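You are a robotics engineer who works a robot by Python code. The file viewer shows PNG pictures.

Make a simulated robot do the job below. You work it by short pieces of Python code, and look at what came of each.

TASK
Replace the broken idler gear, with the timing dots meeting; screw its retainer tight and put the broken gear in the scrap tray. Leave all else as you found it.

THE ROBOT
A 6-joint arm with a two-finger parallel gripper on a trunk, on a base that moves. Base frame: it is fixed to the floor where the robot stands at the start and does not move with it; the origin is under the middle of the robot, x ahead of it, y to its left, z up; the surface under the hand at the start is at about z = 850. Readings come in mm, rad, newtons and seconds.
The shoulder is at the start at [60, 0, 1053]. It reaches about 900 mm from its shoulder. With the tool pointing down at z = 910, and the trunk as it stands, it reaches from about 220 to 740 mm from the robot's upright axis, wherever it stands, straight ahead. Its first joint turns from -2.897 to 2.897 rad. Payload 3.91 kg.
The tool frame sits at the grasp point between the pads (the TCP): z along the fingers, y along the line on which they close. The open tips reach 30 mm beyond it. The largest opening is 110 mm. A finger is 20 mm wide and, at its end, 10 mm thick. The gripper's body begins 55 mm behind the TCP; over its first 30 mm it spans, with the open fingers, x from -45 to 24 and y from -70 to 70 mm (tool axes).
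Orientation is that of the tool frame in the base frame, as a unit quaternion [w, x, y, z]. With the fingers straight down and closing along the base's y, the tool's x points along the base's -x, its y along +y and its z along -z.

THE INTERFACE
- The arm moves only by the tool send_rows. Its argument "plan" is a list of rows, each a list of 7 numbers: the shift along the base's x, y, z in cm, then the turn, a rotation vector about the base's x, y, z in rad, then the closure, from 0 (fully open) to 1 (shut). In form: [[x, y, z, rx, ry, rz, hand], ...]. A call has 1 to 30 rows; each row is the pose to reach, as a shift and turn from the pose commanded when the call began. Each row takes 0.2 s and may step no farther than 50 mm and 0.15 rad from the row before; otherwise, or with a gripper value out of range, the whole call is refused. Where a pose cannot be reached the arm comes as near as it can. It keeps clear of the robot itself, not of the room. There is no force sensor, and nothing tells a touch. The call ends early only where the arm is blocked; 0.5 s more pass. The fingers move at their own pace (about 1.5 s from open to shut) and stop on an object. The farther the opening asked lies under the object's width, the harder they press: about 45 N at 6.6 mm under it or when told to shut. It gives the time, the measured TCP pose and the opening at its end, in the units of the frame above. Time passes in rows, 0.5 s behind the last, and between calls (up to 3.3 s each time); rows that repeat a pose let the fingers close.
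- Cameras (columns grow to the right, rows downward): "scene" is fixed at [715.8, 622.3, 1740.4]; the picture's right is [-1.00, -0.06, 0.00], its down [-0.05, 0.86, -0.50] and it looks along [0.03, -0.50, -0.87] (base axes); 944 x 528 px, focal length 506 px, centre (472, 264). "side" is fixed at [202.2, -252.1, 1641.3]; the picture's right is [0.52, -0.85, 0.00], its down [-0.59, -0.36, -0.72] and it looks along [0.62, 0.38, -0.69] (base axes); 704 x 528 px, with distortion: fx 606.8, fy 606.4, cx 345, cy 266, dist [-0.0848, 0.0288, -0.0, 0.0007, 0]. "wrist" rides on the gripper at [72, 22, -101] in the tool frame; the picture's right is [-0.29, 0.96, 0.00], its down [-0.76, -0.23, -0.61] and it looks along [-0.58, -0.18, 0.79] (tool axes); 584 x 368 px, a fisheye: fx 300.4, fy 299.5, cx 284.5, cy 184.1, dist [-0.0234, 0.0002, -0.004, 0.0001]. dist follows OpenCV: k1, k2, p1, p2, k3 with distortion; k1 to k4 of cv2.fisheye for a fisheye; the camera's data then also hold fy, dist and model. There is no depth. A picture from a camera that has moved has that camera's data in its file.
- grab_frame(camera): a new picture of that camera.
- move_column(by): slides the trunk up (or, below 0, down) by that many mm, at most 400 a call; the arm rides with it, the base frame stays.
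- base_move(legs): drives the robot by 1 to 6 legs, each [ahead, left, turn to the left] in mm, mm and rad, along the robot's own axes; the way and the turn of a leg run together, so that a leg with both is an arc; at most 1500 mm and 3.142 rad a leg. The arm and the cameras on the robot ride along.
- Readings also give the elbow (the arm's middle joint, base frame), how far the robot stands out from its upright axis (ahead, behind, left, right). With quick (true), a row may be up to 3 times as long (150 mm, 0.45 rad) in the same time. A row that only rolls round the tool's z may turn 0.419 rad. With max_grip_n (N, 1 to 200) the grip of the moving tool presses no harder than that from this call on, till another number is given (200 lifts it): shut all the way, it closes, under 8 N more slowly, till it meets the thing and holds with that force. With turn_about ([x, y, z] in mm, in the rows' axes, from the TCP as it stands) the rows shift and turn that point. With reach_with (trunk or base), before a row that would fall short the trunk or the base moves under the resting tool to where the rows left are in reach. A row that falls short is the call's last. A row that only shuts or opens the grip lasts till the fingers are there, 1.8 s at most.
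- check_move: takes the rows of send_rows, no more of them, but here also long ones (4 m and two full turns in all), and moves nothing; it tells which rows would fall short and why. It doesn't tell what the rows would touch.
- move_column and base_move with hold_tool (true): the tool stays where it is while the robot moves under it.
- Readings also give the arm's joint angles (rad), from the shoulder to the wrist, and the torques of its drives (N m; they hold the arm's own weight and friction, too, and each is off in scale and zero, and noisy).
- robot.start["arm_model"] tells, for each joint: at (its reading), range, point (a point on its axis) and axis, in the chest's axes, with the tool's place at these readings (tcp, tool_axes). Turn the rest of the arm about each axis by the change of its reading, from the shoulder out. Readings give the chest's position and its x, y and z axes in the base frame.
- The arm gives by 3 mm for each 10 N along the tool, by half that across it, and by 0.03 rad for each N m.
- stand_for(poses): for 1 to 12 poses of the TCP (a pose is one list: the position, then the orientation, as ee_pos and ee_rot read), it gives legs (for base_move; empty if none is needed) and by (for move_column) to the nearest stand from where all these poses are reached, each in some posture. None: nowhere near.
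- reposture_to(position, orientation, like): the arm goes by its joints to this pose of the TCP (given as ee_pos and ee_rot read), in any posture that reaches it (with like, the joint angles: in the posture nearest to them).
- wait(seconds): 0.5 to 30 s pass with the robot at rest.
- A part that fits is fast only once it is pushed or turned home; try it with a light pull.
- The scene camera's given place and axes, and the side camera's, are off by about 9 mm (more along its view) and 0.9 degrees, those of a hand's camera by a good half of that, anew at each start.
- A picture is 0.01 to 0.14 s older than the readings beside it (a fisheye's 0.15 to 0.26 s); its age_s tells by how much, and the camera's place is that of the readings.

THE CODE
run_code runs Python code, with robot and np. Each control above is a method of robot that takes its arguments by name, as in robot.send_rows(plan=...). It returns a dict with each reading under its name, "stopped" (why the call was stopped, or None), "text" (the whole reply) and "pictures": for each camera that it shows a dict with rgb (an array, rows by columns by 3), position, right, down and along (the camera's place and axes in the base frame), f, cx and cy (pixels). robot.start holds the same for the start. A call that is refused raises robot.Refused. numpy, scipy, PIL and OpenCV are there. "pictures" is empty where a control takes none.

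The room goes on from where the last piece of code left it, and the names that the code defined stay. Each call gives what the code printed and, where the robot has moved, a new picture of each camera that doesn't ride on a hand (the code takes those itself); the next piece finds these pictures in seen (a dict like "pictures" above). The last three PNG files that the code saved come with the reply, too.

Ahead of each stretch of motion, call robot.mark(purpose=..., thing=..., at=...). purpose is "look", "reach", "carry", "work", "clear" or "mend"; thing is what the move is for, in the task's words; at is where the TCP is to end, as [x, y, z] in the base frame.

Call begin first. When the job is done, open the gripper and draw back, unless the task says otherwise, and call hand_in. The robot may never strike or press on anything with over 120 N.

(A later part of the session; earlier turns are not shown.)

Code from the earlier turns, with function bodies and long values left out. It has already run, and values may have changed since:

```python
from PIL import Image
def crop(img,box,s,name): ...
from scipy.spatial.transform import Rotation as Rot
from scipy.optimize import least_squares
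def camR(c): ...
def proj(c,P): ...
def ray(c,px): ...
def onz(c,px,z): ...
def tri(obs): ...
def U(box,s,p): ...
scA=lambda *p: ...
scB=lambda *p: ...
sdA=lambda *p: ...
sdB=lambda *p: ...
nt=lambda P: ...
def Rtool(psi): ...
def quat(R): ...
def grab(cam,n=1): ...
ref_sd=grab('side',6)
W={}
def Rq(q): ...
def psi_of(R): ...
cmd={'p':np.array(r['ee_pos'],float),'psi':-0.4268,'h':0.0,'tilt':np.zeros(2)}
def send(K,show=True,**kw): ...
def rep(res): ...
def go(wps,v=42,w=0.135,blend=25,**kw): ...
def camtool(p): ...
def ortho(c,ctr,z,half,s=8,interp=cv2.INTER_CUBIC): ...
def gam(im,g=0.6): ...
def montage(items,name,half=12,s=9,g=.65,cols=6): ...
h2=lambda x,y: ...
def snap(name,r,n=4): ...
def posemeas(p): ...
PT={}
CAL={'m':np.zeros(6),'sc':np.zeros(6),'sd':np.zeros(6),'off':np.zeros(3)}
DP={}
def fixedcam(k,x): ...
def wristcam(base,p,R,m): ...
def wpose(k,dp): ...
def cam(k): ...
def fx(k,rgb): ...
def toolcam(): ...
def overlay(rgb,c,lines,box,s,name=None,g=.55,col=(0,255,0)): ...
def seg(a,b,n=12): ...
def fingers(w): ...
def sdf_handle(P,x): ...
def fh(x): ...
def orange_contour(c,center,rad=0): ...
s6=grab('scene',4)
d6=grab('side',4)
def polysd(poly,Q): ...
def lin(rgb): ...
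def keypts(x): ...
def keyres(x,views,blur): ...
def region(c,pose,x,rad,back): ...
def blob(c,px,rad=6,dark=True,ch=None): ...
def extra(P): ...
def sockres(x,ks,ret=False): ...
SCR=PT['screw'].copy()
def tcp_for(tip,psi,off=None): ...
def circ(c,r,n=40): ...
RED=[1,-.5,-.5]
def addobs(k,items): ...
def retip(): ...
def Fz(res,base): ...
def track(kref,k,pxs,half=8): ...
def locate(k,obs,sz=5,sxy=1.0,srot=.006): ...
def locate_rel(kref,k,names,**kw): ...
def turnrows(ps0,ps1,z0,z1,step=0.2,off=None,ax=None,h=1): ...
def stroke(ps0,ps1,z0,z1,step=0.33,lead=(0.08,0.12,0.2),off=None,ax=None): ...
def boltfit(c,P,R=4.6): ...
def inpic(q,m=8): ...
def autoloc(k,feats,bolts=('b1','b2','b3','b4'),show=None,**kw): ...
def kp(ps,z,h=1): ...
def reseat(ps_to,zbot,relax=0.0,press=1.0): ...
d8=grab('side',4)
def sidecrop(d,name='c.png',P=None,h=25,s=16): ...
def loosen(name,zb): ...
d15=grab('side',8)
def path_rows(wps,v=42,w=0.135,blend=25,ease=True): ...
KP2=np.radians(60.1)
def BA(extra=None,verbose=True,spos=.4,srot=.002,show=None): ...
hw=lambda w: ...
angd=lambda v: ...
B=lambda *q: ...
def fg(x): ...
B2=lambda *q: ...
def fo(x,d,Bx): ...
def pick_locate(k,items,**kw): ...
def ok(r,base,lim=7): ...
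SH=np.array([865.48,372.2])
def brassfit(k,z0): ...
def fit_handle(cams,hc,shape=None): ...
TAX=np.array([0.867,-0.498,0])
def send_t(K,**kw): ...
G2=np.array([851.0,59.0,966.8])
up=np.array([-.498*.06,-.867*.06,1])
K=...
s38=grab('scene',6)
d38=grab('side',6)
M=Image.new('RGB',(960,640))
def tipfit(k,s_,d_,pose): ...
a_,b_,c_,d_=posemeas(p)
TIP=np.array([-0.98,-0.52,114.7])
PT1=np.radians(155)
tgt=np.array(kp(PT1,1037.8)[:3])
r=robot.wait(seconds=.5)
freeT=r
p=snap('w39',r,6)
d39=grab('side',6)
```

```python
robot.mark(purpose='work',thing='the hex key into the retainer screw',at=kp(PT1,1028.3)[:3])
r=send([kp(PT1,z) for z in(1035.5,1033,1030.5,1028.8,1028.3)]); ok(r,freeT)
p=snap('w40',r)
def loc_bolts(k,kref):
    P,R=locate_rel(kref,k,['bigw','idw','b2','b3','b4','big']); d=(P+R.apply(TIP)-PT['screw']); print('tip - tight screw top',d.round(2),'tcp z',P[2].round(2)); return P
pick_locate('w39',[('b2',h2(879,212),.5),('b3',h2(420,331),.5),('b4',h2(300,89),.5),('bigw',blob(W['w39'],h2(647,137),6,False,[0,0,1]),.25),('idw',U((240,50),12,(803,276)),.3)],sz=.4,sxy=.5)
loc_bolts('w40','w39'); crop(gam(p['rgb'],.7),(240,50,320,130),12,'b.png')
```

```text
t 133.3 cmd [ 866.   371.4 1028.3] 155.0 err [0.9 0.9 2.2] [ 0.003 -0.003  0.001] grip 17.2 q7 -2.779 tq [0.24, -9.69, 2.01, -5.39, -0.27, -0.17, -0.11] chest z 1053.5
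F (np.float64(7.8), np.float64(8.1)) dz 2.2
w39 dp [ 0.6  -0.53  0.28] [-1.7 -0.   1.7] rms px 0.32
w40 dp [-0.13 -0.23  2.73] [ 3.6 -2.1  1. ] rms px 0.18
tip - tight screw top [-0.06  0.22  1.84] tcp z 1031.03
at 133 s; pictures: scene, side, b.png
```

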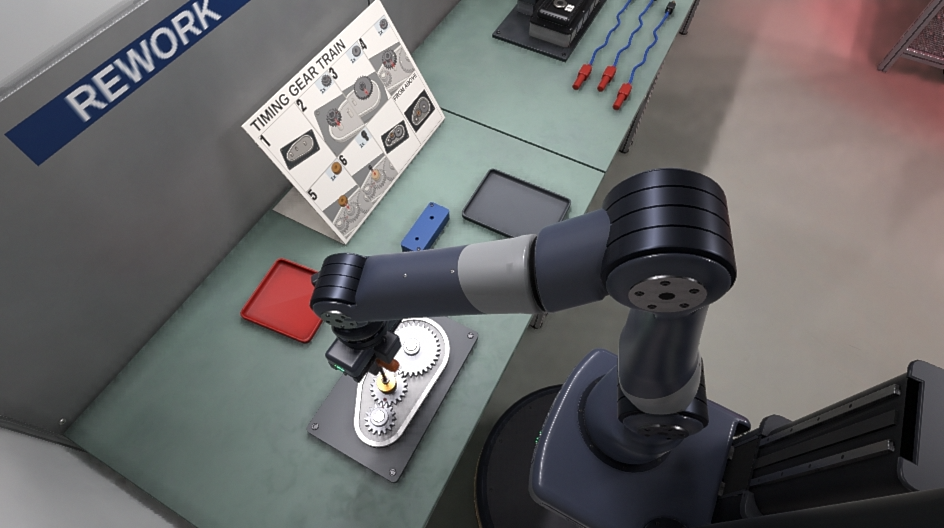

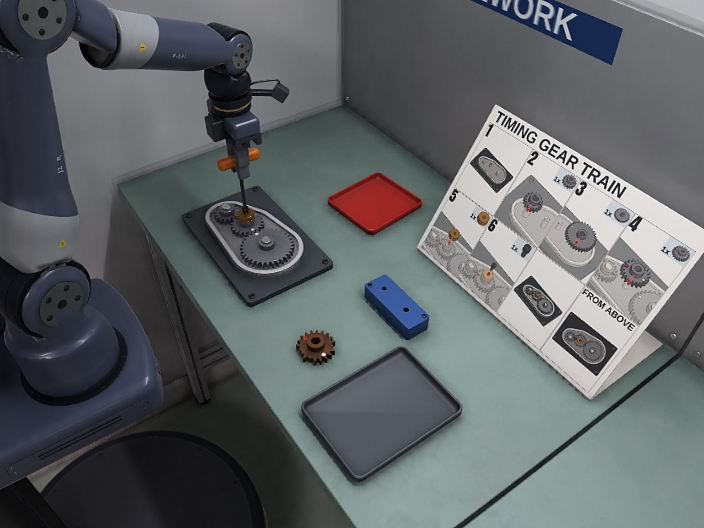

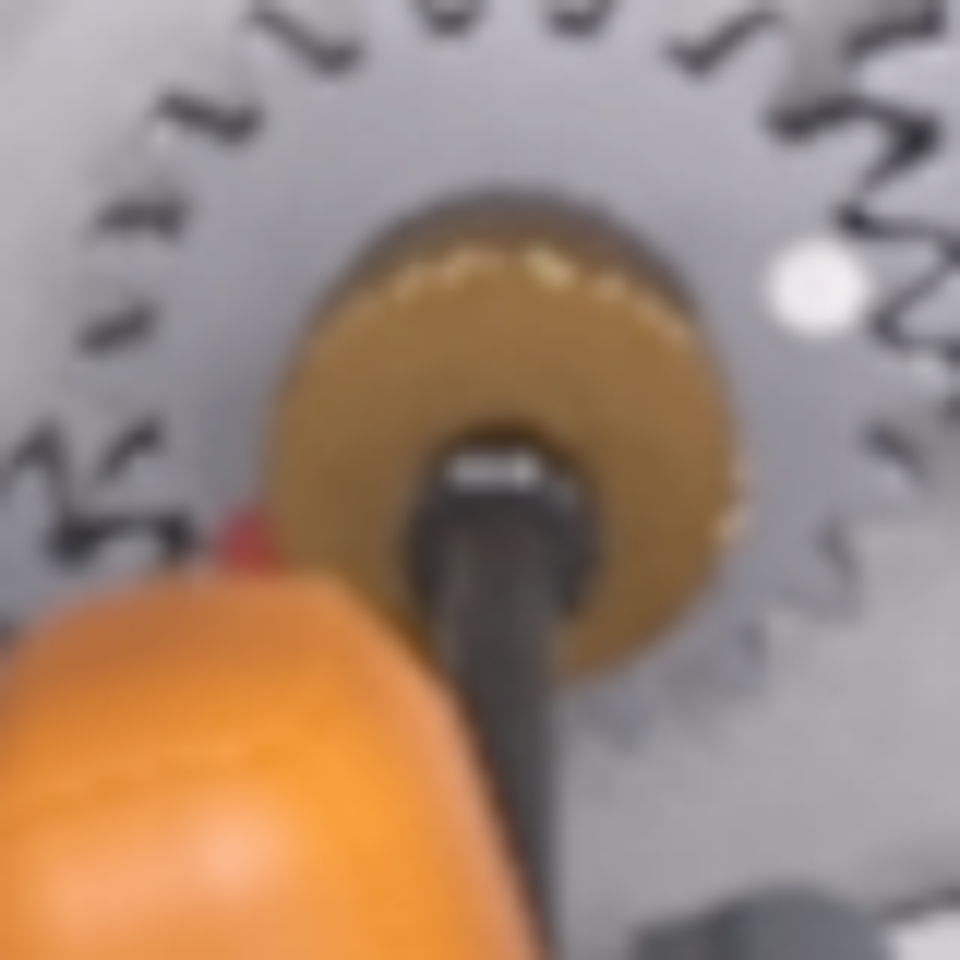

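```python
PE=np.radians(-152)
def stroke2(ps0,ps1,z0,z1,step=.33,lead=(.1,.2),tail=(.2,.08,.02)):
    tot=abs(ps1-ps0); n=max(0,int(np.ceil((tot-sum(lead)-sum(tail))/step)))
    st=np.r_[lead,[step]*n,tail]; u=np.cumsum(st)/st.sum()
    return np.array([kp(ps0+(ps1-ps0)*x,z0+(z1-z0)*x) for x in u])
robot.mark(purpose='work',thing='the retainer screw (tighten)',at=kp(PE,1027.4)[:3])
r=send(stroke2(PT1,PE,1028.3,1027.4,step=.3)); ok(r,freeT)
p=snap('w41',r); crop(p['rgb'],(0,0,584,368),2,'a.png'); crop(gam(p['rgb'],.7),(240,50,320,130),12,'b.png')
d41=grab('side',8)
def sidecmp(ds,name='c.png'):
    q=proj(cam('sd'),SCR)[0].astype(int); box=(q[0]-12,q[1]-14,q[0]+12,q[1]+16)
    M=Image.new('RGB',(384*len(ds),480))
    for i,d in enumerate(ds): M.paste(Image.fromarray(gam(d['rgb'])).crop(box).resize((384,480),Image.BICUBIC),(i*384,0))
    M.save(name)
sidecmp([d15,d39,d41])
```

```text
t 137.8 cmd [ 866.5  372.3 1027.4] -152.0 err [0.7 1.7 2.1] [-0.     0.002  0.004] grip 17.2 q7 2.581 tq [0.72, -11.63, 2.04, -6.41, -0.22, -0.1, -0.09] chest z 1053.4
F (np.float64(3.0), np.float64(4.6)) dz 2.1
at 138 s; pictures: scene, side, a.png, b.png, c.png
```

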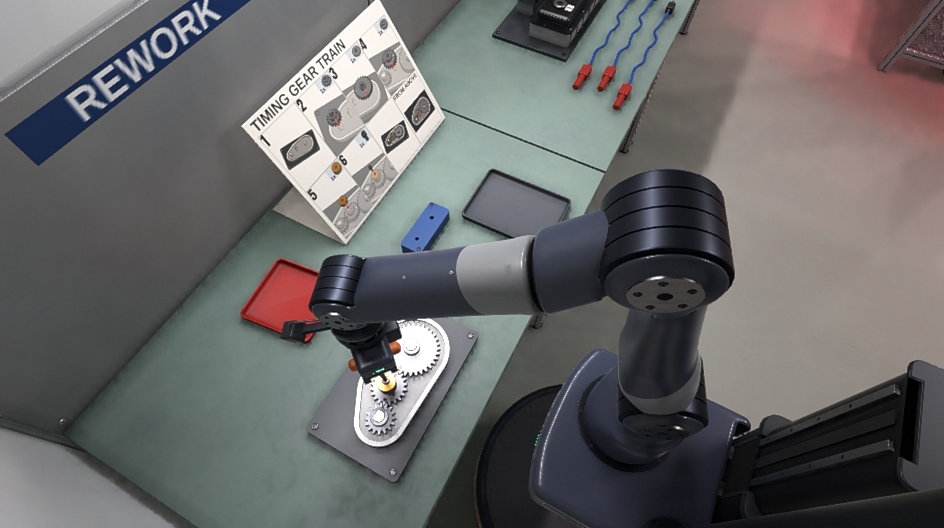

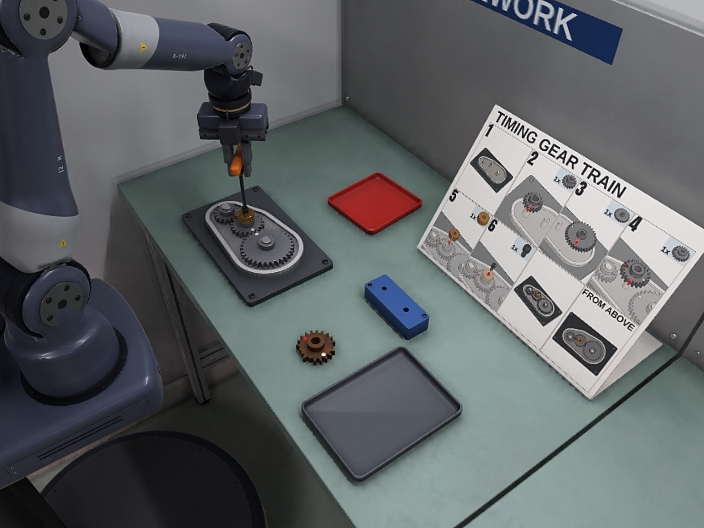

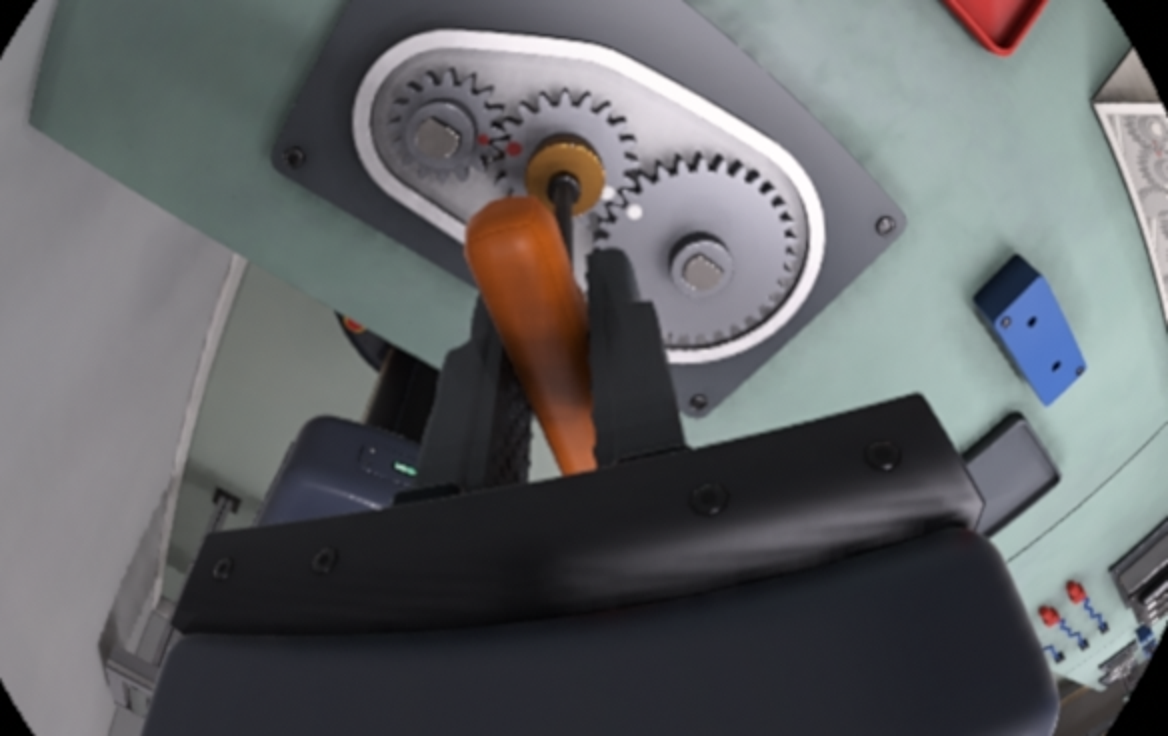

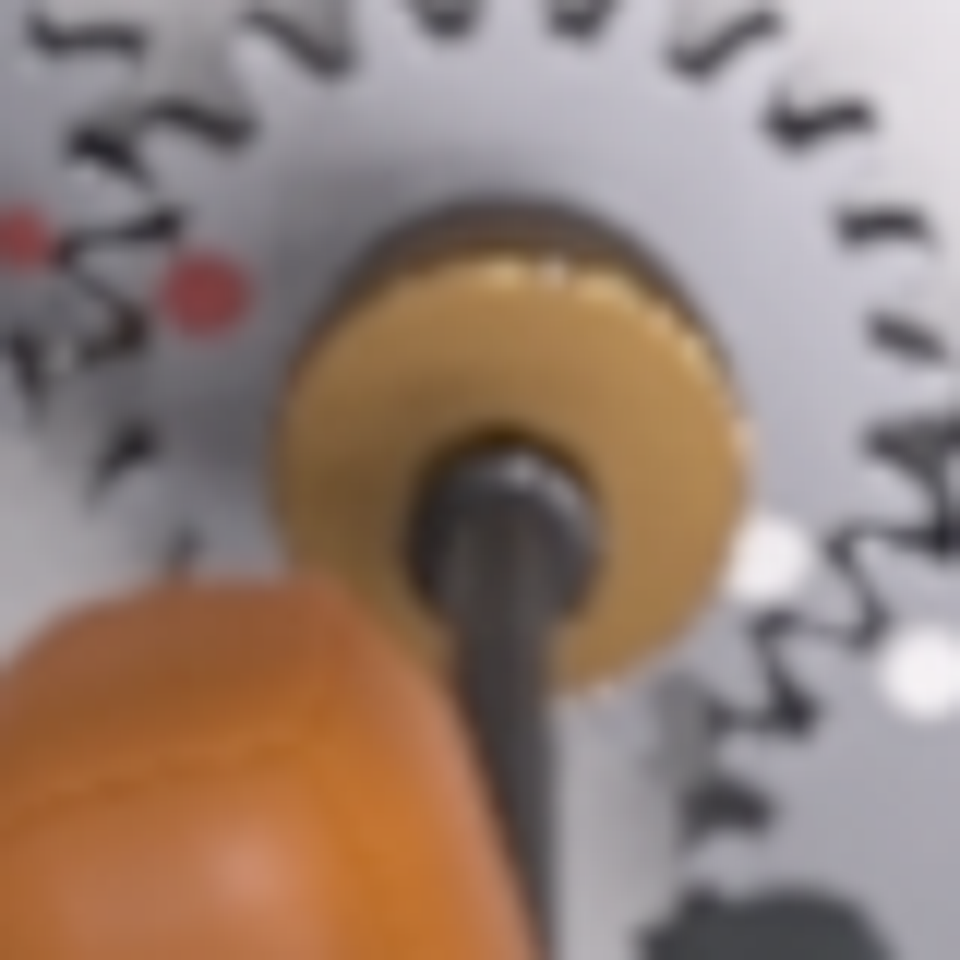

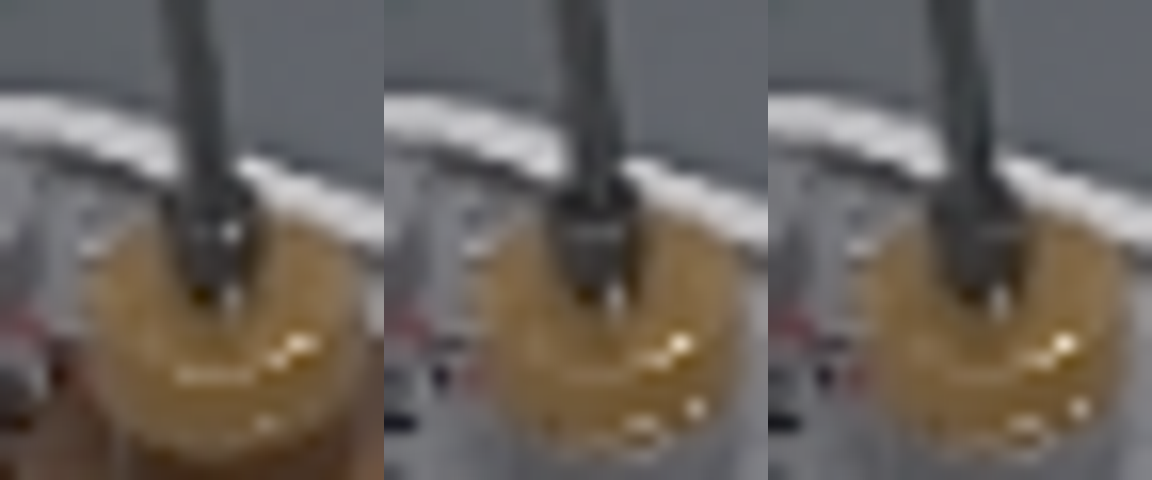

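```python
pick_locate('w41',[('b1',h2(885,225),.5),('b2',h2(699,402),.5),('b3',h2(294,157),.5),('bigw',blob(W['w41'],h2(634,212),6,False,[0,0,1]),.25),('smr',blob(W['w41'],h2(483,140),4,False,RED),.25),('keyhole2',blob(W['w41'],h2(1032,321),5),.25),('hole',blob(W['w41'],h2(1056,366),5),.25)],sz=3,sxy=.7)
print(wpose('w41',DP['w41'])[0])
def tighten(name,zb,end=PE,**kw):
    robot.mark(purpose='work',thing='the retainer screw (tighten)',at=kp(end,zb-2.6)[:3])
    r=send(reseat(PT1,zb,relax=np.radians(3),press=1.5)); ok(r,freeT)
    if r['ee_pos'][2]-cmd['p'][2]>3.8: print('key not seated'); return r,None
    r=send(stroke2(PT1,end,zb-1.6,zb-1.6-(PT1-end)/(2*np.pi)*1.25,**kw)); ok(r,freeT)
    p=snap(name,r); z=None
    if end==PE:
        P,R=locate_rel('w41',name,['b1','b2','b3','bigw','smr','keyhole2','hole','big','small']); z=P[2]; print('tcp z',round(z,2))
    return r,z
r,zb=tighten('w42',1029.3); d42=grab('side',8); sidecmp([d39,d41,d42])
```

```text
w41 dp [-0.    0.07  2.24] [ 2.2  1.7 17.1] rms px 0.22
[ 866.45664264  372.37280849 1029.63658223]
t 142.0 cmd [ 866.   371.4 1027.8] 155.0 err [1.7 1.5 1.3] [ 0.002 -0.     0.003] grip 17.2 q7 -2.78 tq [0.6, -10.31, 1.72, -6.0, -0.21, -0.07, -0.13] chest z 1053.5
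F (np.float64(6.2), np.float64(6.0)) dz 1.3
t 146.6 cmd [ 866.5  372.3 1026.6] -152.0 err [-0.4  0.1  1.3] [ 0.004  0.001 -0.002] grip 17.2 q7 2.585 tq [0.63, -10.88, 1.97, -7.06, -0.01, -0.2, -0.15] chest z 1053.4
F (np.float64(4.9), np.float64(2.4)) dz 1.3
w42 dp [-0.49 -0.02  1.66] [ 0.5 -1.6 -3.1] rms px 0.17
tcp z 1028.29
at 147 s; pictures: scene, side, c.png
```

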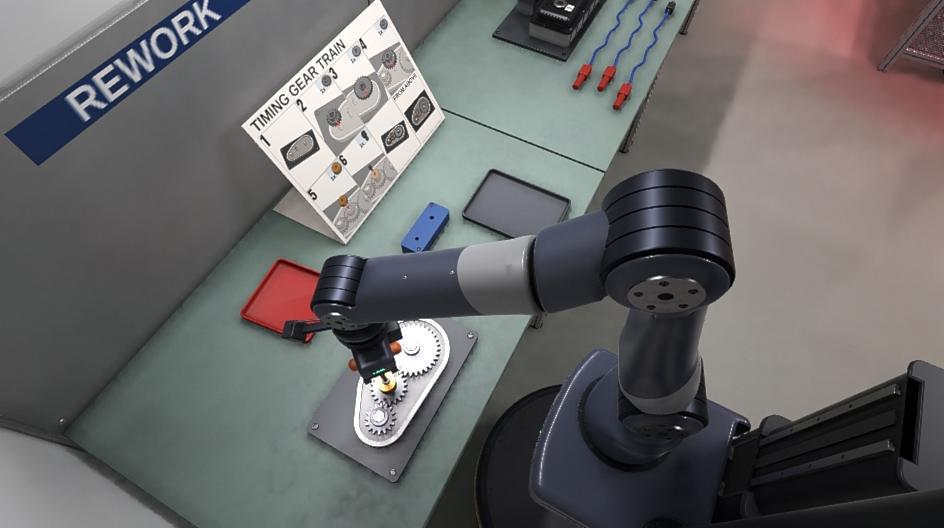

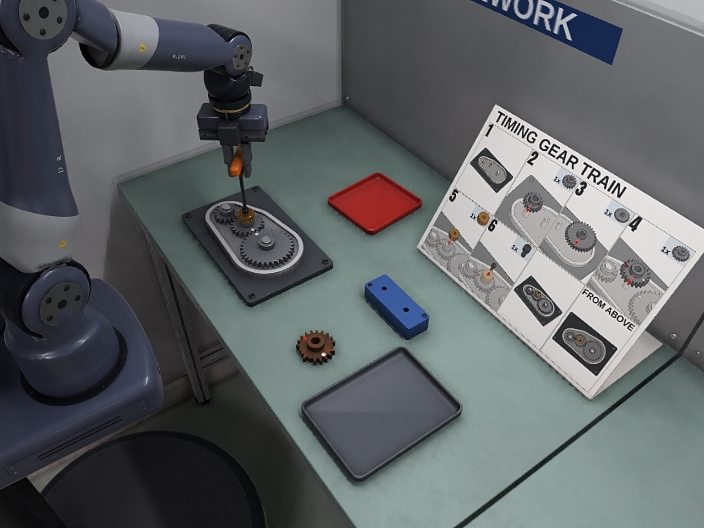

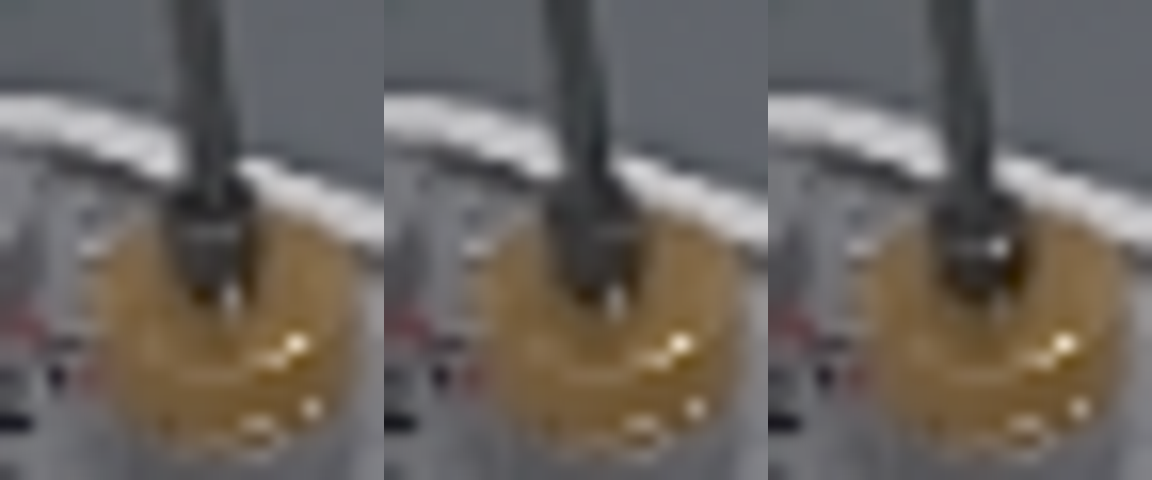

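```python
r,zb=tighten('w43',1028.2); d43=grab('side',8)
if zb is not None and abs(r['joint torques'][6]+.11)<.2:
    r,zb=tighten('w44',zb-.1); d44=grab('side',8); sidecmp([d42,d43,d44,d8 if 0 else ref_sd])
```

```text
t 150.9 cmd [ 866.   371.4 1026.7] 155.0 err [1.1 0.6 1.2] [ 0.006  0.001 -0.003] grip 17.2 q7 -2.779 tq [0.42, -11.04, 2.14, -6.3, -0.07, -0.13, -0.12] chest z 1053.5
F (np.float64(4.5), np.float64(5.0)) dz 1.2
t 155.2 cmd [ 866.5  372.3 1025.5] -152.0 err [1.4 0.3 1.8] [0.005 0.003 0.004] grip 17.2 q7 2.58 tq [0.54, -10.73, 1.86, -6.74, -0.03, 0.1, -0.08] chest z 1053.4
F (np.float64(5.2), np.float64(3.5)) dz 1.8
w43 dp [0.38 0.3  2.44] [ 0.1  1.7 12.2] rms px 0.31
tcp z 1027.97
t 159.6 cmd [ 866.   371.4 1026.4] 155.0 err [2.1 0.8 0.9] [0.003 0.005 0.001] grip 17.2 q7 -2.777 tq [0.16, -11.9, 2.21, -7.28, 0.11, -0.2, -0.15] chest z 1053.3
F (np.float64(2.3), np.float64(1.7)) dz 0.9
t 163.8 cmd [ 866.5  372.3 1025.2] -152.0 err [0.2 1.8 0.1] [ 0.001  0.002 -0.008] grip 17.2 q7 2.592 tq [0.89, -10.92, 2.11, -6.78, -0.19, -0.14, -0.12] chest z 1053.4
F (np.float64(4.8), np.float64(3.4)) dz 0.1
w44 dp [ 0.06 -0.03  1.25] [2.2 1.7 9.7] rms px 0.15
tcp z 1026.46
at 164 s; pictures: scene, side, c.png
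```

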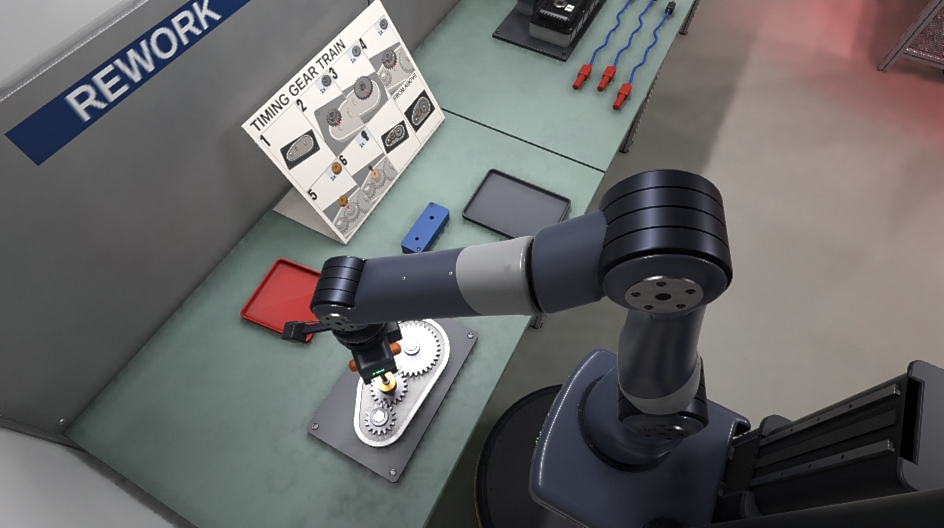

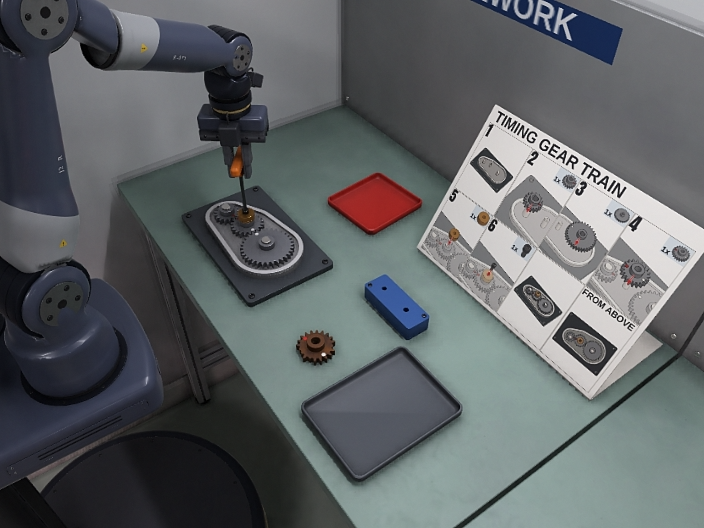

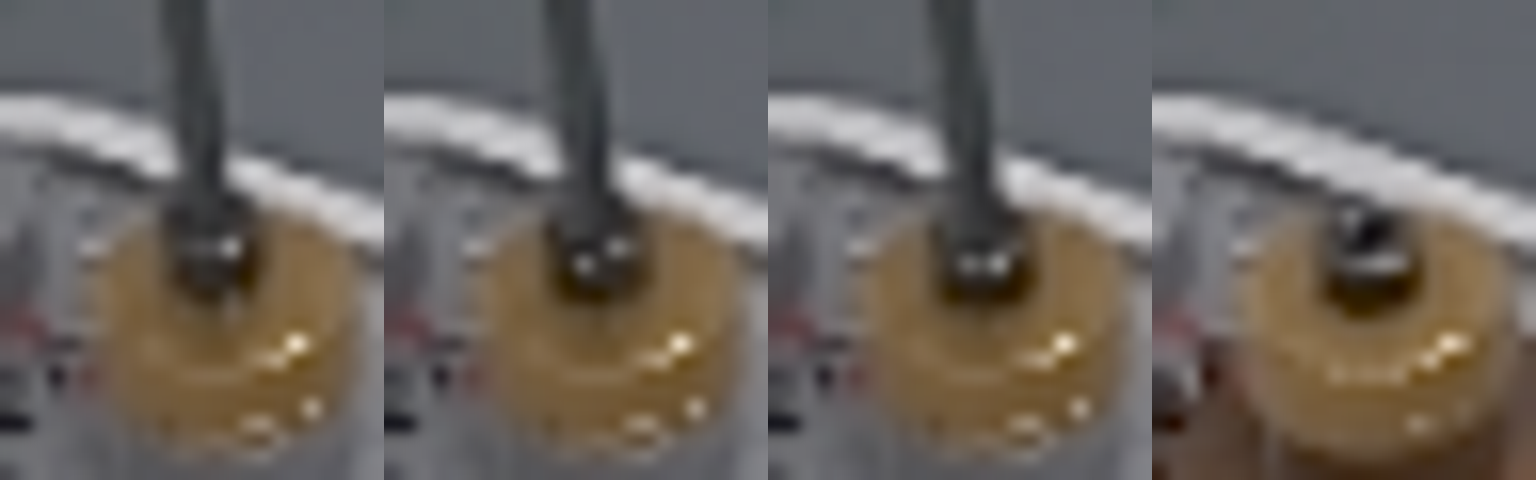

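```python
r,_=tighten('w45',1026.3,end=np.radians(-45))
TQ=[]
def tstep(deg,z=None,n=2):
    z=cmd['p'][2]-abs(deg)/360*1.25 if z is None else z; ps0=cmd['psi']; z0=cmd['p'][2]
    r=send([kp(ps0-np.radians(deg)*u,z0+(z-z0)*u) for u in np.arange(1,n+1)/n],show=False)
    dR=(Rq(r['ee_rot'])*Rtool(cmd['psi']).inv()).as_rotvec(); TQ.append((np.degrees(cmd['psi']),r['joint torques'][6],dR[2],r['grip_width']))
    print('psi %.0f tq7 %.2f lag %.3f grip %.1f'%TQ[-1],'dz',round(r['ee_pos'][2]-cmd['p'][2],1),Fz(r,freeT),r['stopped']); return r
while abs(r['joint torques'][6]+.11)<.15 and r['grip_width']<17.6 and cmd['psi']>np.radians(-156):
    r=tstep(15)
p=snap('w46',r); crop(p['rgb'],(0,0,584,368),2,'a.png'); d46=grab('side',8); sidecmp([d44,d46,ref_sd])
```

```text
t 168.0 cmd [ 866.   371.4 1024.8] 155.0 err [0.1 2.  0.8] [ 0.002  0.002 -0.001] grip 17.2 q7 -2.775 tq [0.06, -11.71, 2.09, -7.08, -0.37, 0.16, -0.06] chest z 1053.4
F (np.float64(2.8), np.float64(2.3)) dz 0.8
t 170.9 cmd [ 865.   373.4 1024. ] -45.0 err [0.7 0.5 0.6] [0.    0.    0.006] grip 17.2 q7 0.717 tq [0.31, -10.69, 1.76, -6.41, 0.32, 0.24, -0.08] chest z 1053.4
F (np.float64(5.3), np.float64(4.6)) dz 0.6
psi -60 tq7 -0.14 lag 0.002 grip 17.2 dz 0.6 (np.float64(3.7), np.float64(6.3)) None
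psi -75 tq7 -0.03 lag 0.004 grip 17.2 dz 0.9 (np.float64(4.1), np.float64(5.0)) None
psi -90 tq7 0.03 lag 0.006 grip 17.2 dz 1.0 (np.float64(5.2), np.float64(3.4)) None
psi -105 tq7 0.11 lag 0.004 grip 17.2 dz 1.2 (np.float64(3.4), np.float64(4.5)) None
at 174 s; pictures: scene, side, a.png, c.png
```

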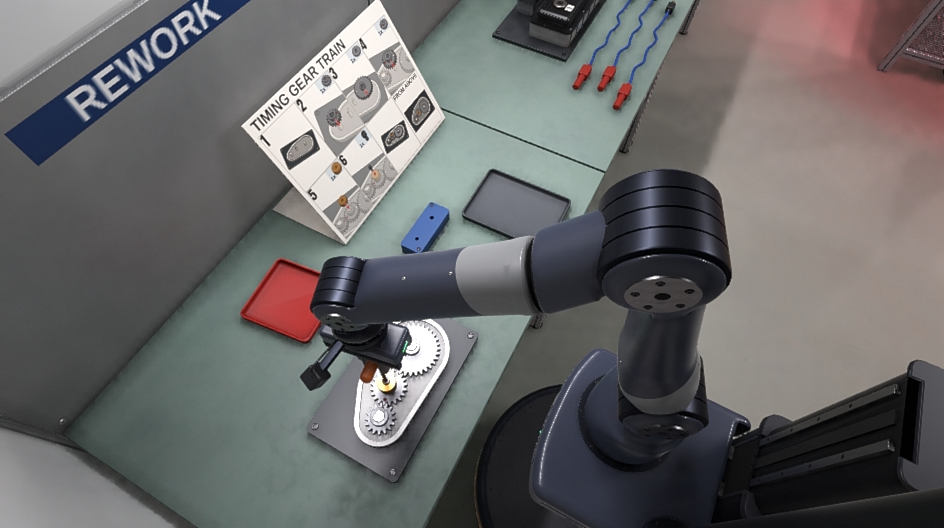

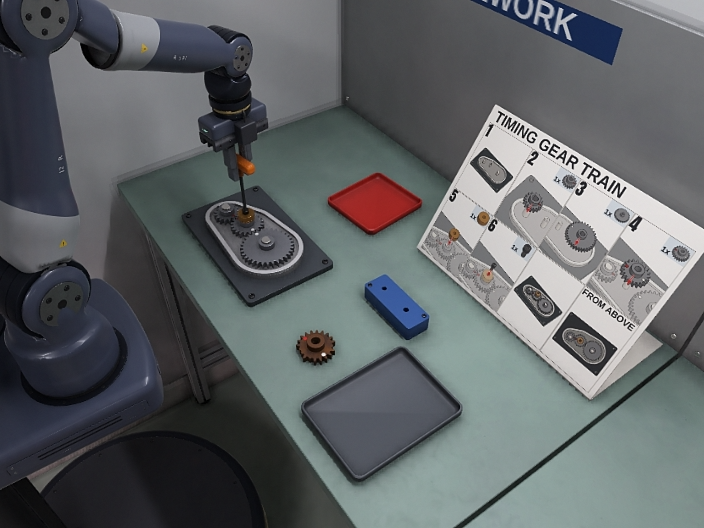

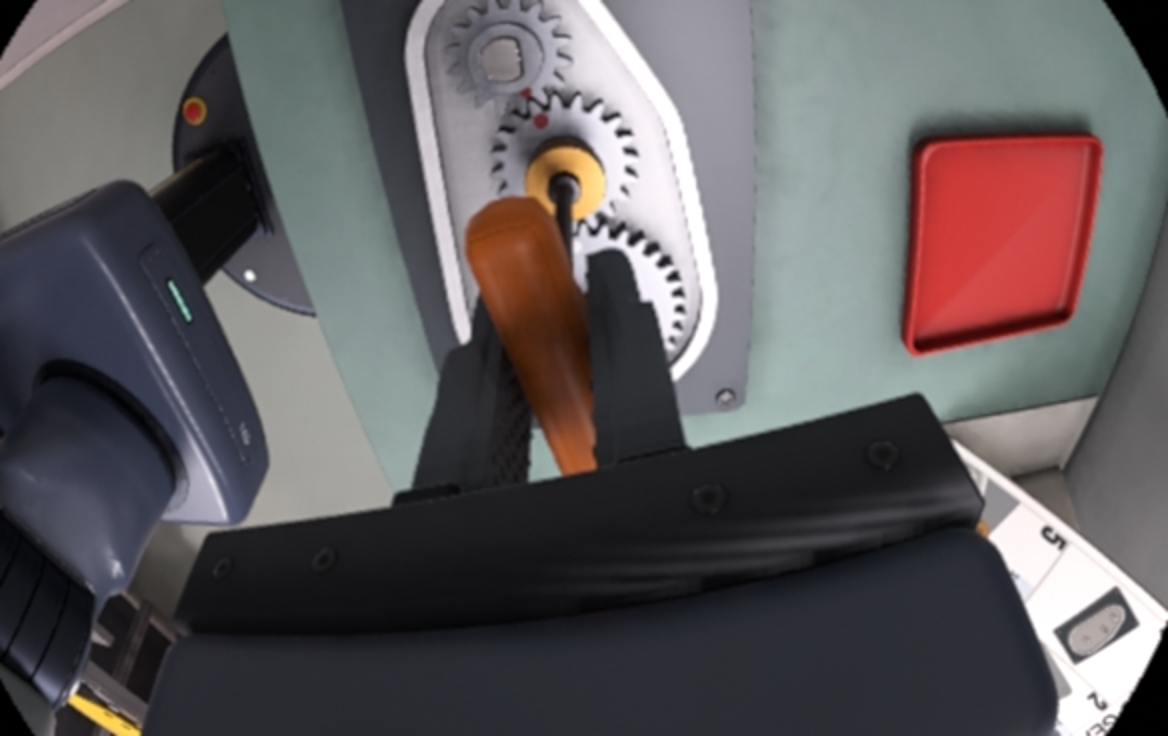

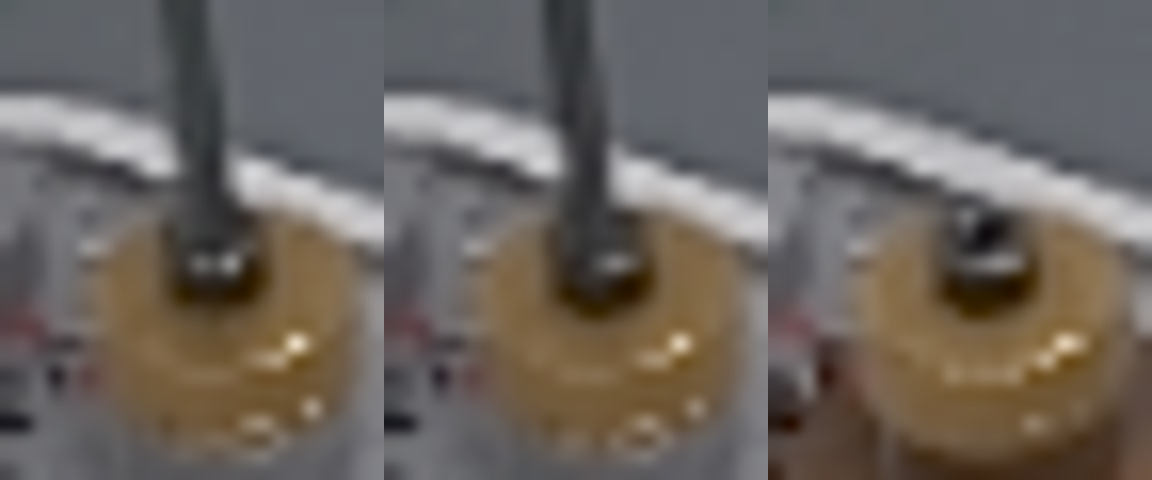

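```python
while r['joint torques'][6]+.11<.65 and r['grip_width']<17.8 and cmd['psi']>np.radians(-160):
    r=tstep(11,z=cmd['p'][2]-.05)
p=snap('w47',r); crop(p['rgb'],(0,0,584,368),2,'a.png')
```

```text
psi -116 tq7 0.19 lag 0.007 grip 17.2 dz 1.3 (np.float64(4.6), np.float64(1.9)) None
psi -127 tq7 0.24 lag 0.013 grip 17.2 dz 2.0 (np.float64(5.8), np.float64(1.9)) None
psi -138 tq7 0.24 lag 0.014 grip 17.2 dz 2.0 (np.float64(5.0), np.float64(0.9)) None
psi -149 tq7 0.29 lag 0.018 grip 17.2 dz 2.0 (np.float64(8.2), np.float64(3.4)) None
psi -160 tq7 0.35 lag 0.015 grip 17.2 dz 2.1 (np.float64(7.4), np.float64(4.0)) None
at 178 s; pictures: scene, side, a.png
```

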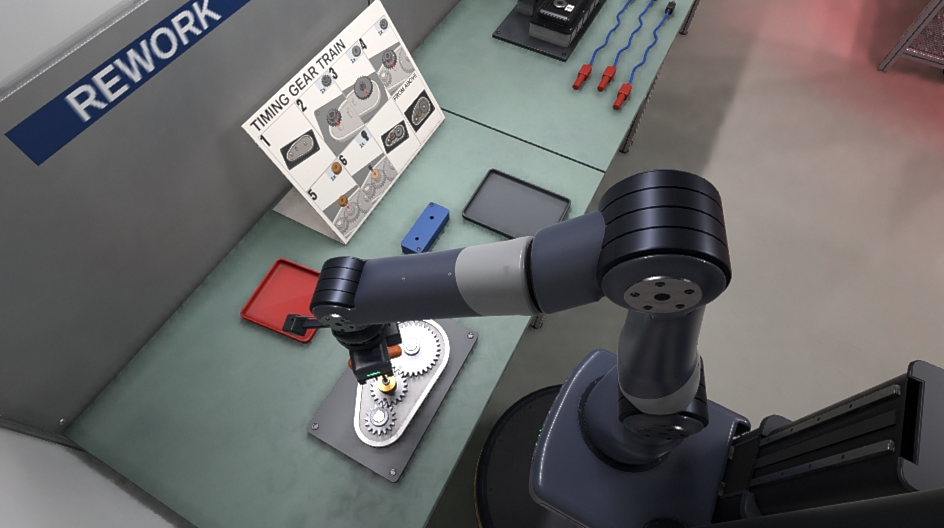

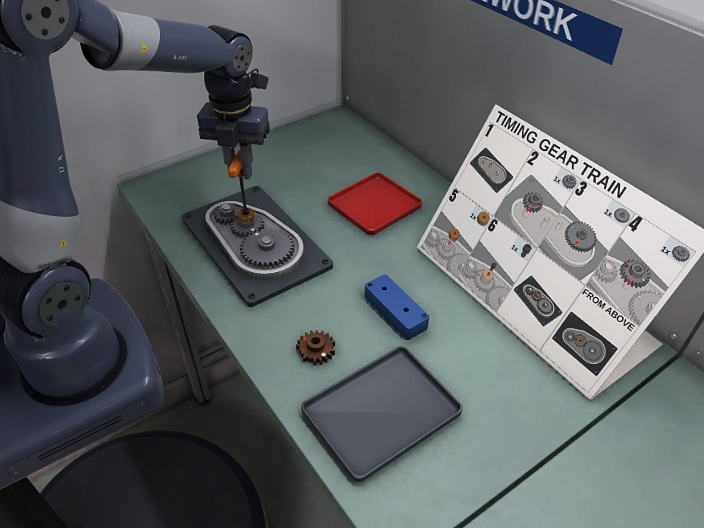

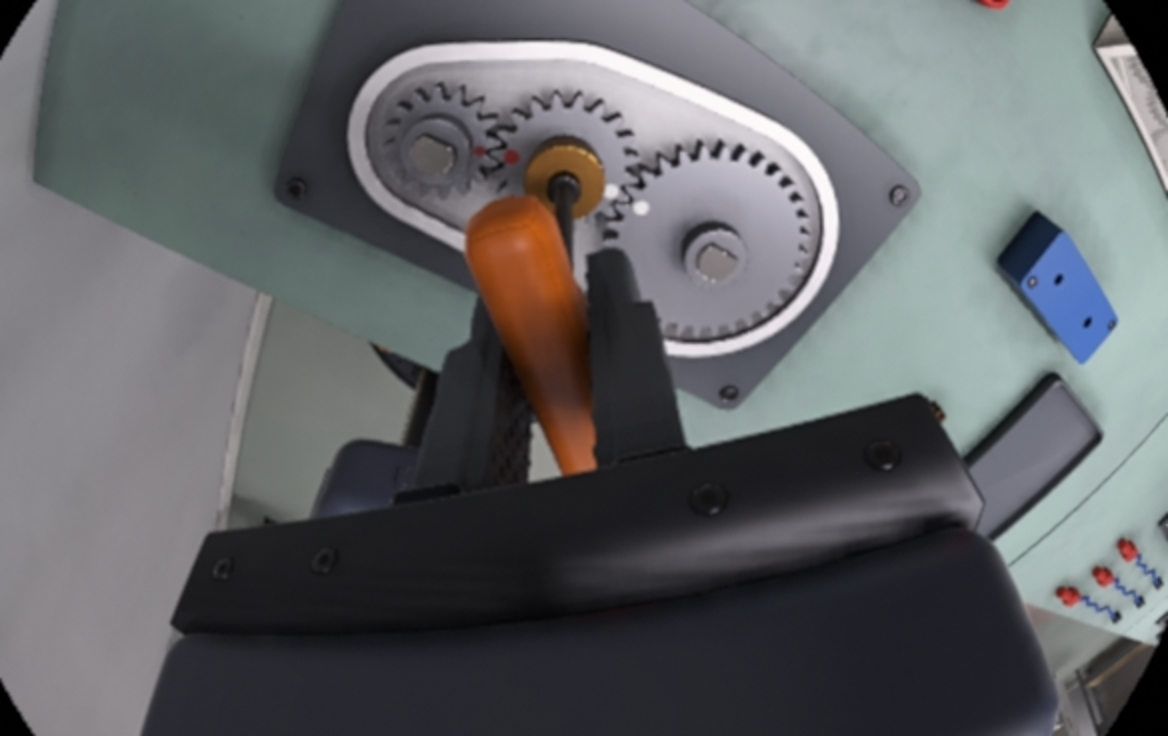

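```python
robot.mark(purpose='work',thing='the retainer screw (tighten)',at=kp(np.radians(-120),1024.0)[:3])
zb=1025.4; ps=cmd['psi']+np.radians(5); pt=np.radians(-32)
K=[kp(ps,zb),kp(ps,zb+3),kp(ps,zb+7.5)]+list(stroke(ps,pt,zb+8.5,zb+7.5,step=.38,lead=(.2,)))+[kp(pt,zb+4.5),kp(pt,zb+2),kp(pt,zb-1.5)]
r=send(K); 
if ok(r,freeT,9) or r['ee_pos'][2]-cmd['p'][2]<3:
    r=tstep(25,z=1023.9,n=3)
    while r['joint torques'][6]+.11<.8 and r['grip_width']<17.7 and cmd['psi']>np.radians(-150):
        r=tstep(14,z=1023.9)
p=snap('w48',r); crop(p['rgb'],(0,0,584,368),2,'a.png')
```

```text
t 180.8 cmd [ 864.8  373.3 1023.9] -32.0 err [1.4 0.9 1.9] [ 0.002  0.001 -0.003] grip 17.2 q7 0.496 tq [0.36, -11.15, 2.04, -5.86, 0.02, -0.08, -0.14] chest z 1053.5
F (np.float64(4.2), np.float64(6.5)) dz 1.9
psi -57 tq7 0.40 lag 0.018 grip 17.2 dz 2.0 (np.float64(4.0), np.float64(6.6)) None
psi -71 tq7 0.36 lag 0.024 grip 17.2 dz 2.0 (np.float64(3.9), np.float64(4.3)) None
psi -85 tq7 0.59 lag 0.026 grip 17.2 dz 2.0 (np.float64(5.0), np.float64(1.6)) None
psi -99 tq7 0.64 lag 0.025 grip 17.3 dz 2.0 (np.float64(5.0), np.float64(3.3)) None
psi -113 tq7 1.02 lag 0.034 grip 17.5 dz 2.0 (np.float64(4.1), np.float64(4.4)) None
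at 185 s; pictures: scene, side, a.png
```

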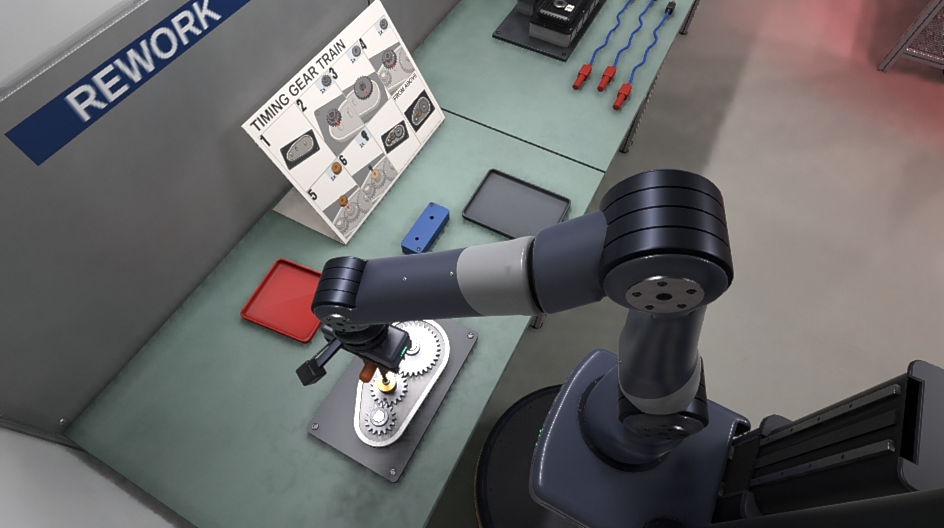

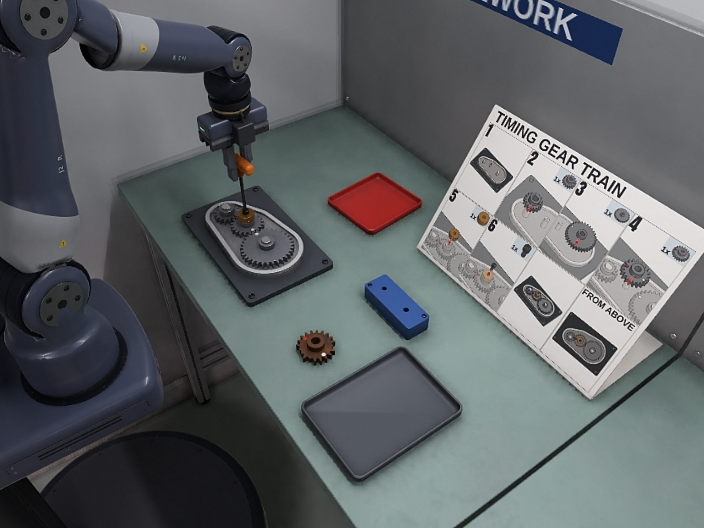

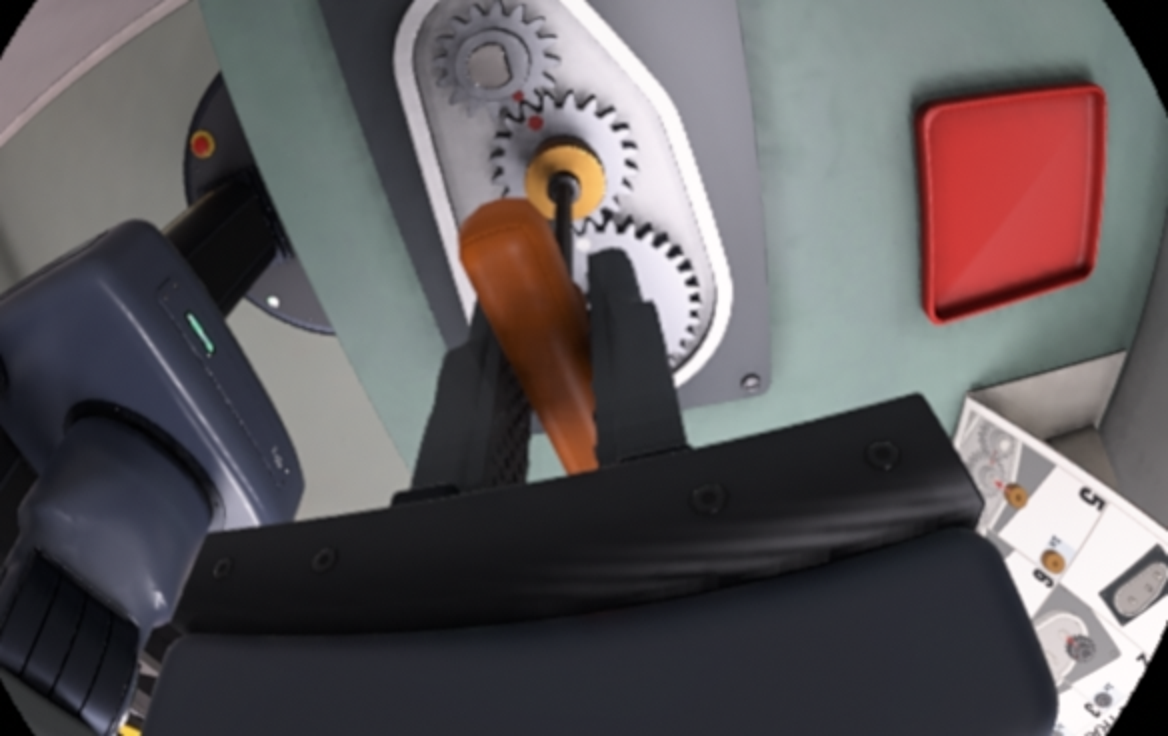

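```python
KH=PT['keyhole2'].copy(); KP3=np.radians(-119.9)
tgt=tcp_for(KH+[0,0,5.5],KP3)
robot.mark(purpose='carry',thing='the hex key to its holder',at=tgt.tolist())
ps=cmd['psi']+np.radians(9)
K0=np.array([kp(ps-.05,1024.6),kp(ps,1025.6),kp(ps,1029),kp(ps,1035)])
save=dict(cmd); cmd['p']=K0[-1,:3].copy(); cmd['psi']=K0[-1,3]
K1=path_rows([([865,368,1050],ps,1),([857,150,1042],KP3+.05,1),(tgt+[0,3,22],KP3,1),(tgt,KP3,1)],v=38,w=.14,blend=14); cmd.update(save)
r=send(np.vstack([K0,K1])); r=robot.wait(seconds=.5); rep(r); freeK=r
p=snap('w49',r,6); crop(p['rgb'],(0,0,584,368),2,'a.png')
M=Image.new('RGB',(1440,640))
for i,k in enumerate(['w38','w17','w49']): M.paste(Image.fromarray(gam(W[k]['rgb'],.5)).crop((262,76,292,116)).resize((480,640),Image.BICUBIC),(i*480,0))
M.save('b.png')
d49=grab('side',8); s49=grab('scene',8)
q=proj(cam('sd'),KH)[0].astype(int); a=overlay(d49['rgb'],cam('sd'),[circ(KH,3.8),seg(KH,KH+[0,0,80])],(q[0]-12,q[1]-30,q[0]+12,q[1]+10),18)
q=proj(cam('sc'),KH)[0].astype(int); b=overlay(s49['rgb'],cam('sc'),[circ(KH,3.8),seg(KH,KH+[0,0,80])],(q[0]-12,q[1]-30,q[0]+12,q[1]+10),18)
Image.fromarray(np.hstack([np.array(a),np.array(b)])).save('c.png')
```

```text
t 188.9 cmd [855.8  65.2 998.6] -119.9 err [0.1 0.5 1.3] [-0.001  0.002  0.001] grip 17.3 q7 1.389 tq [-0.64, -18.45, 1.89, -8.32, 0.2, 0.11, -0.06] chest z 1052.4
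t 189.4 cmd [855.8  65.2 998.6] -119.9 err [ 1.8  1.  -1.4] [-0.001  0.002  0.001] grip 17.3 q7 1.391 tq [-0.16, -18.48, 2.07, -7.97, 0.19, 0.03, -0.13] chest z 1052.4
at 189 s; pictures: scene, side, a.png, b.png, c.png
```

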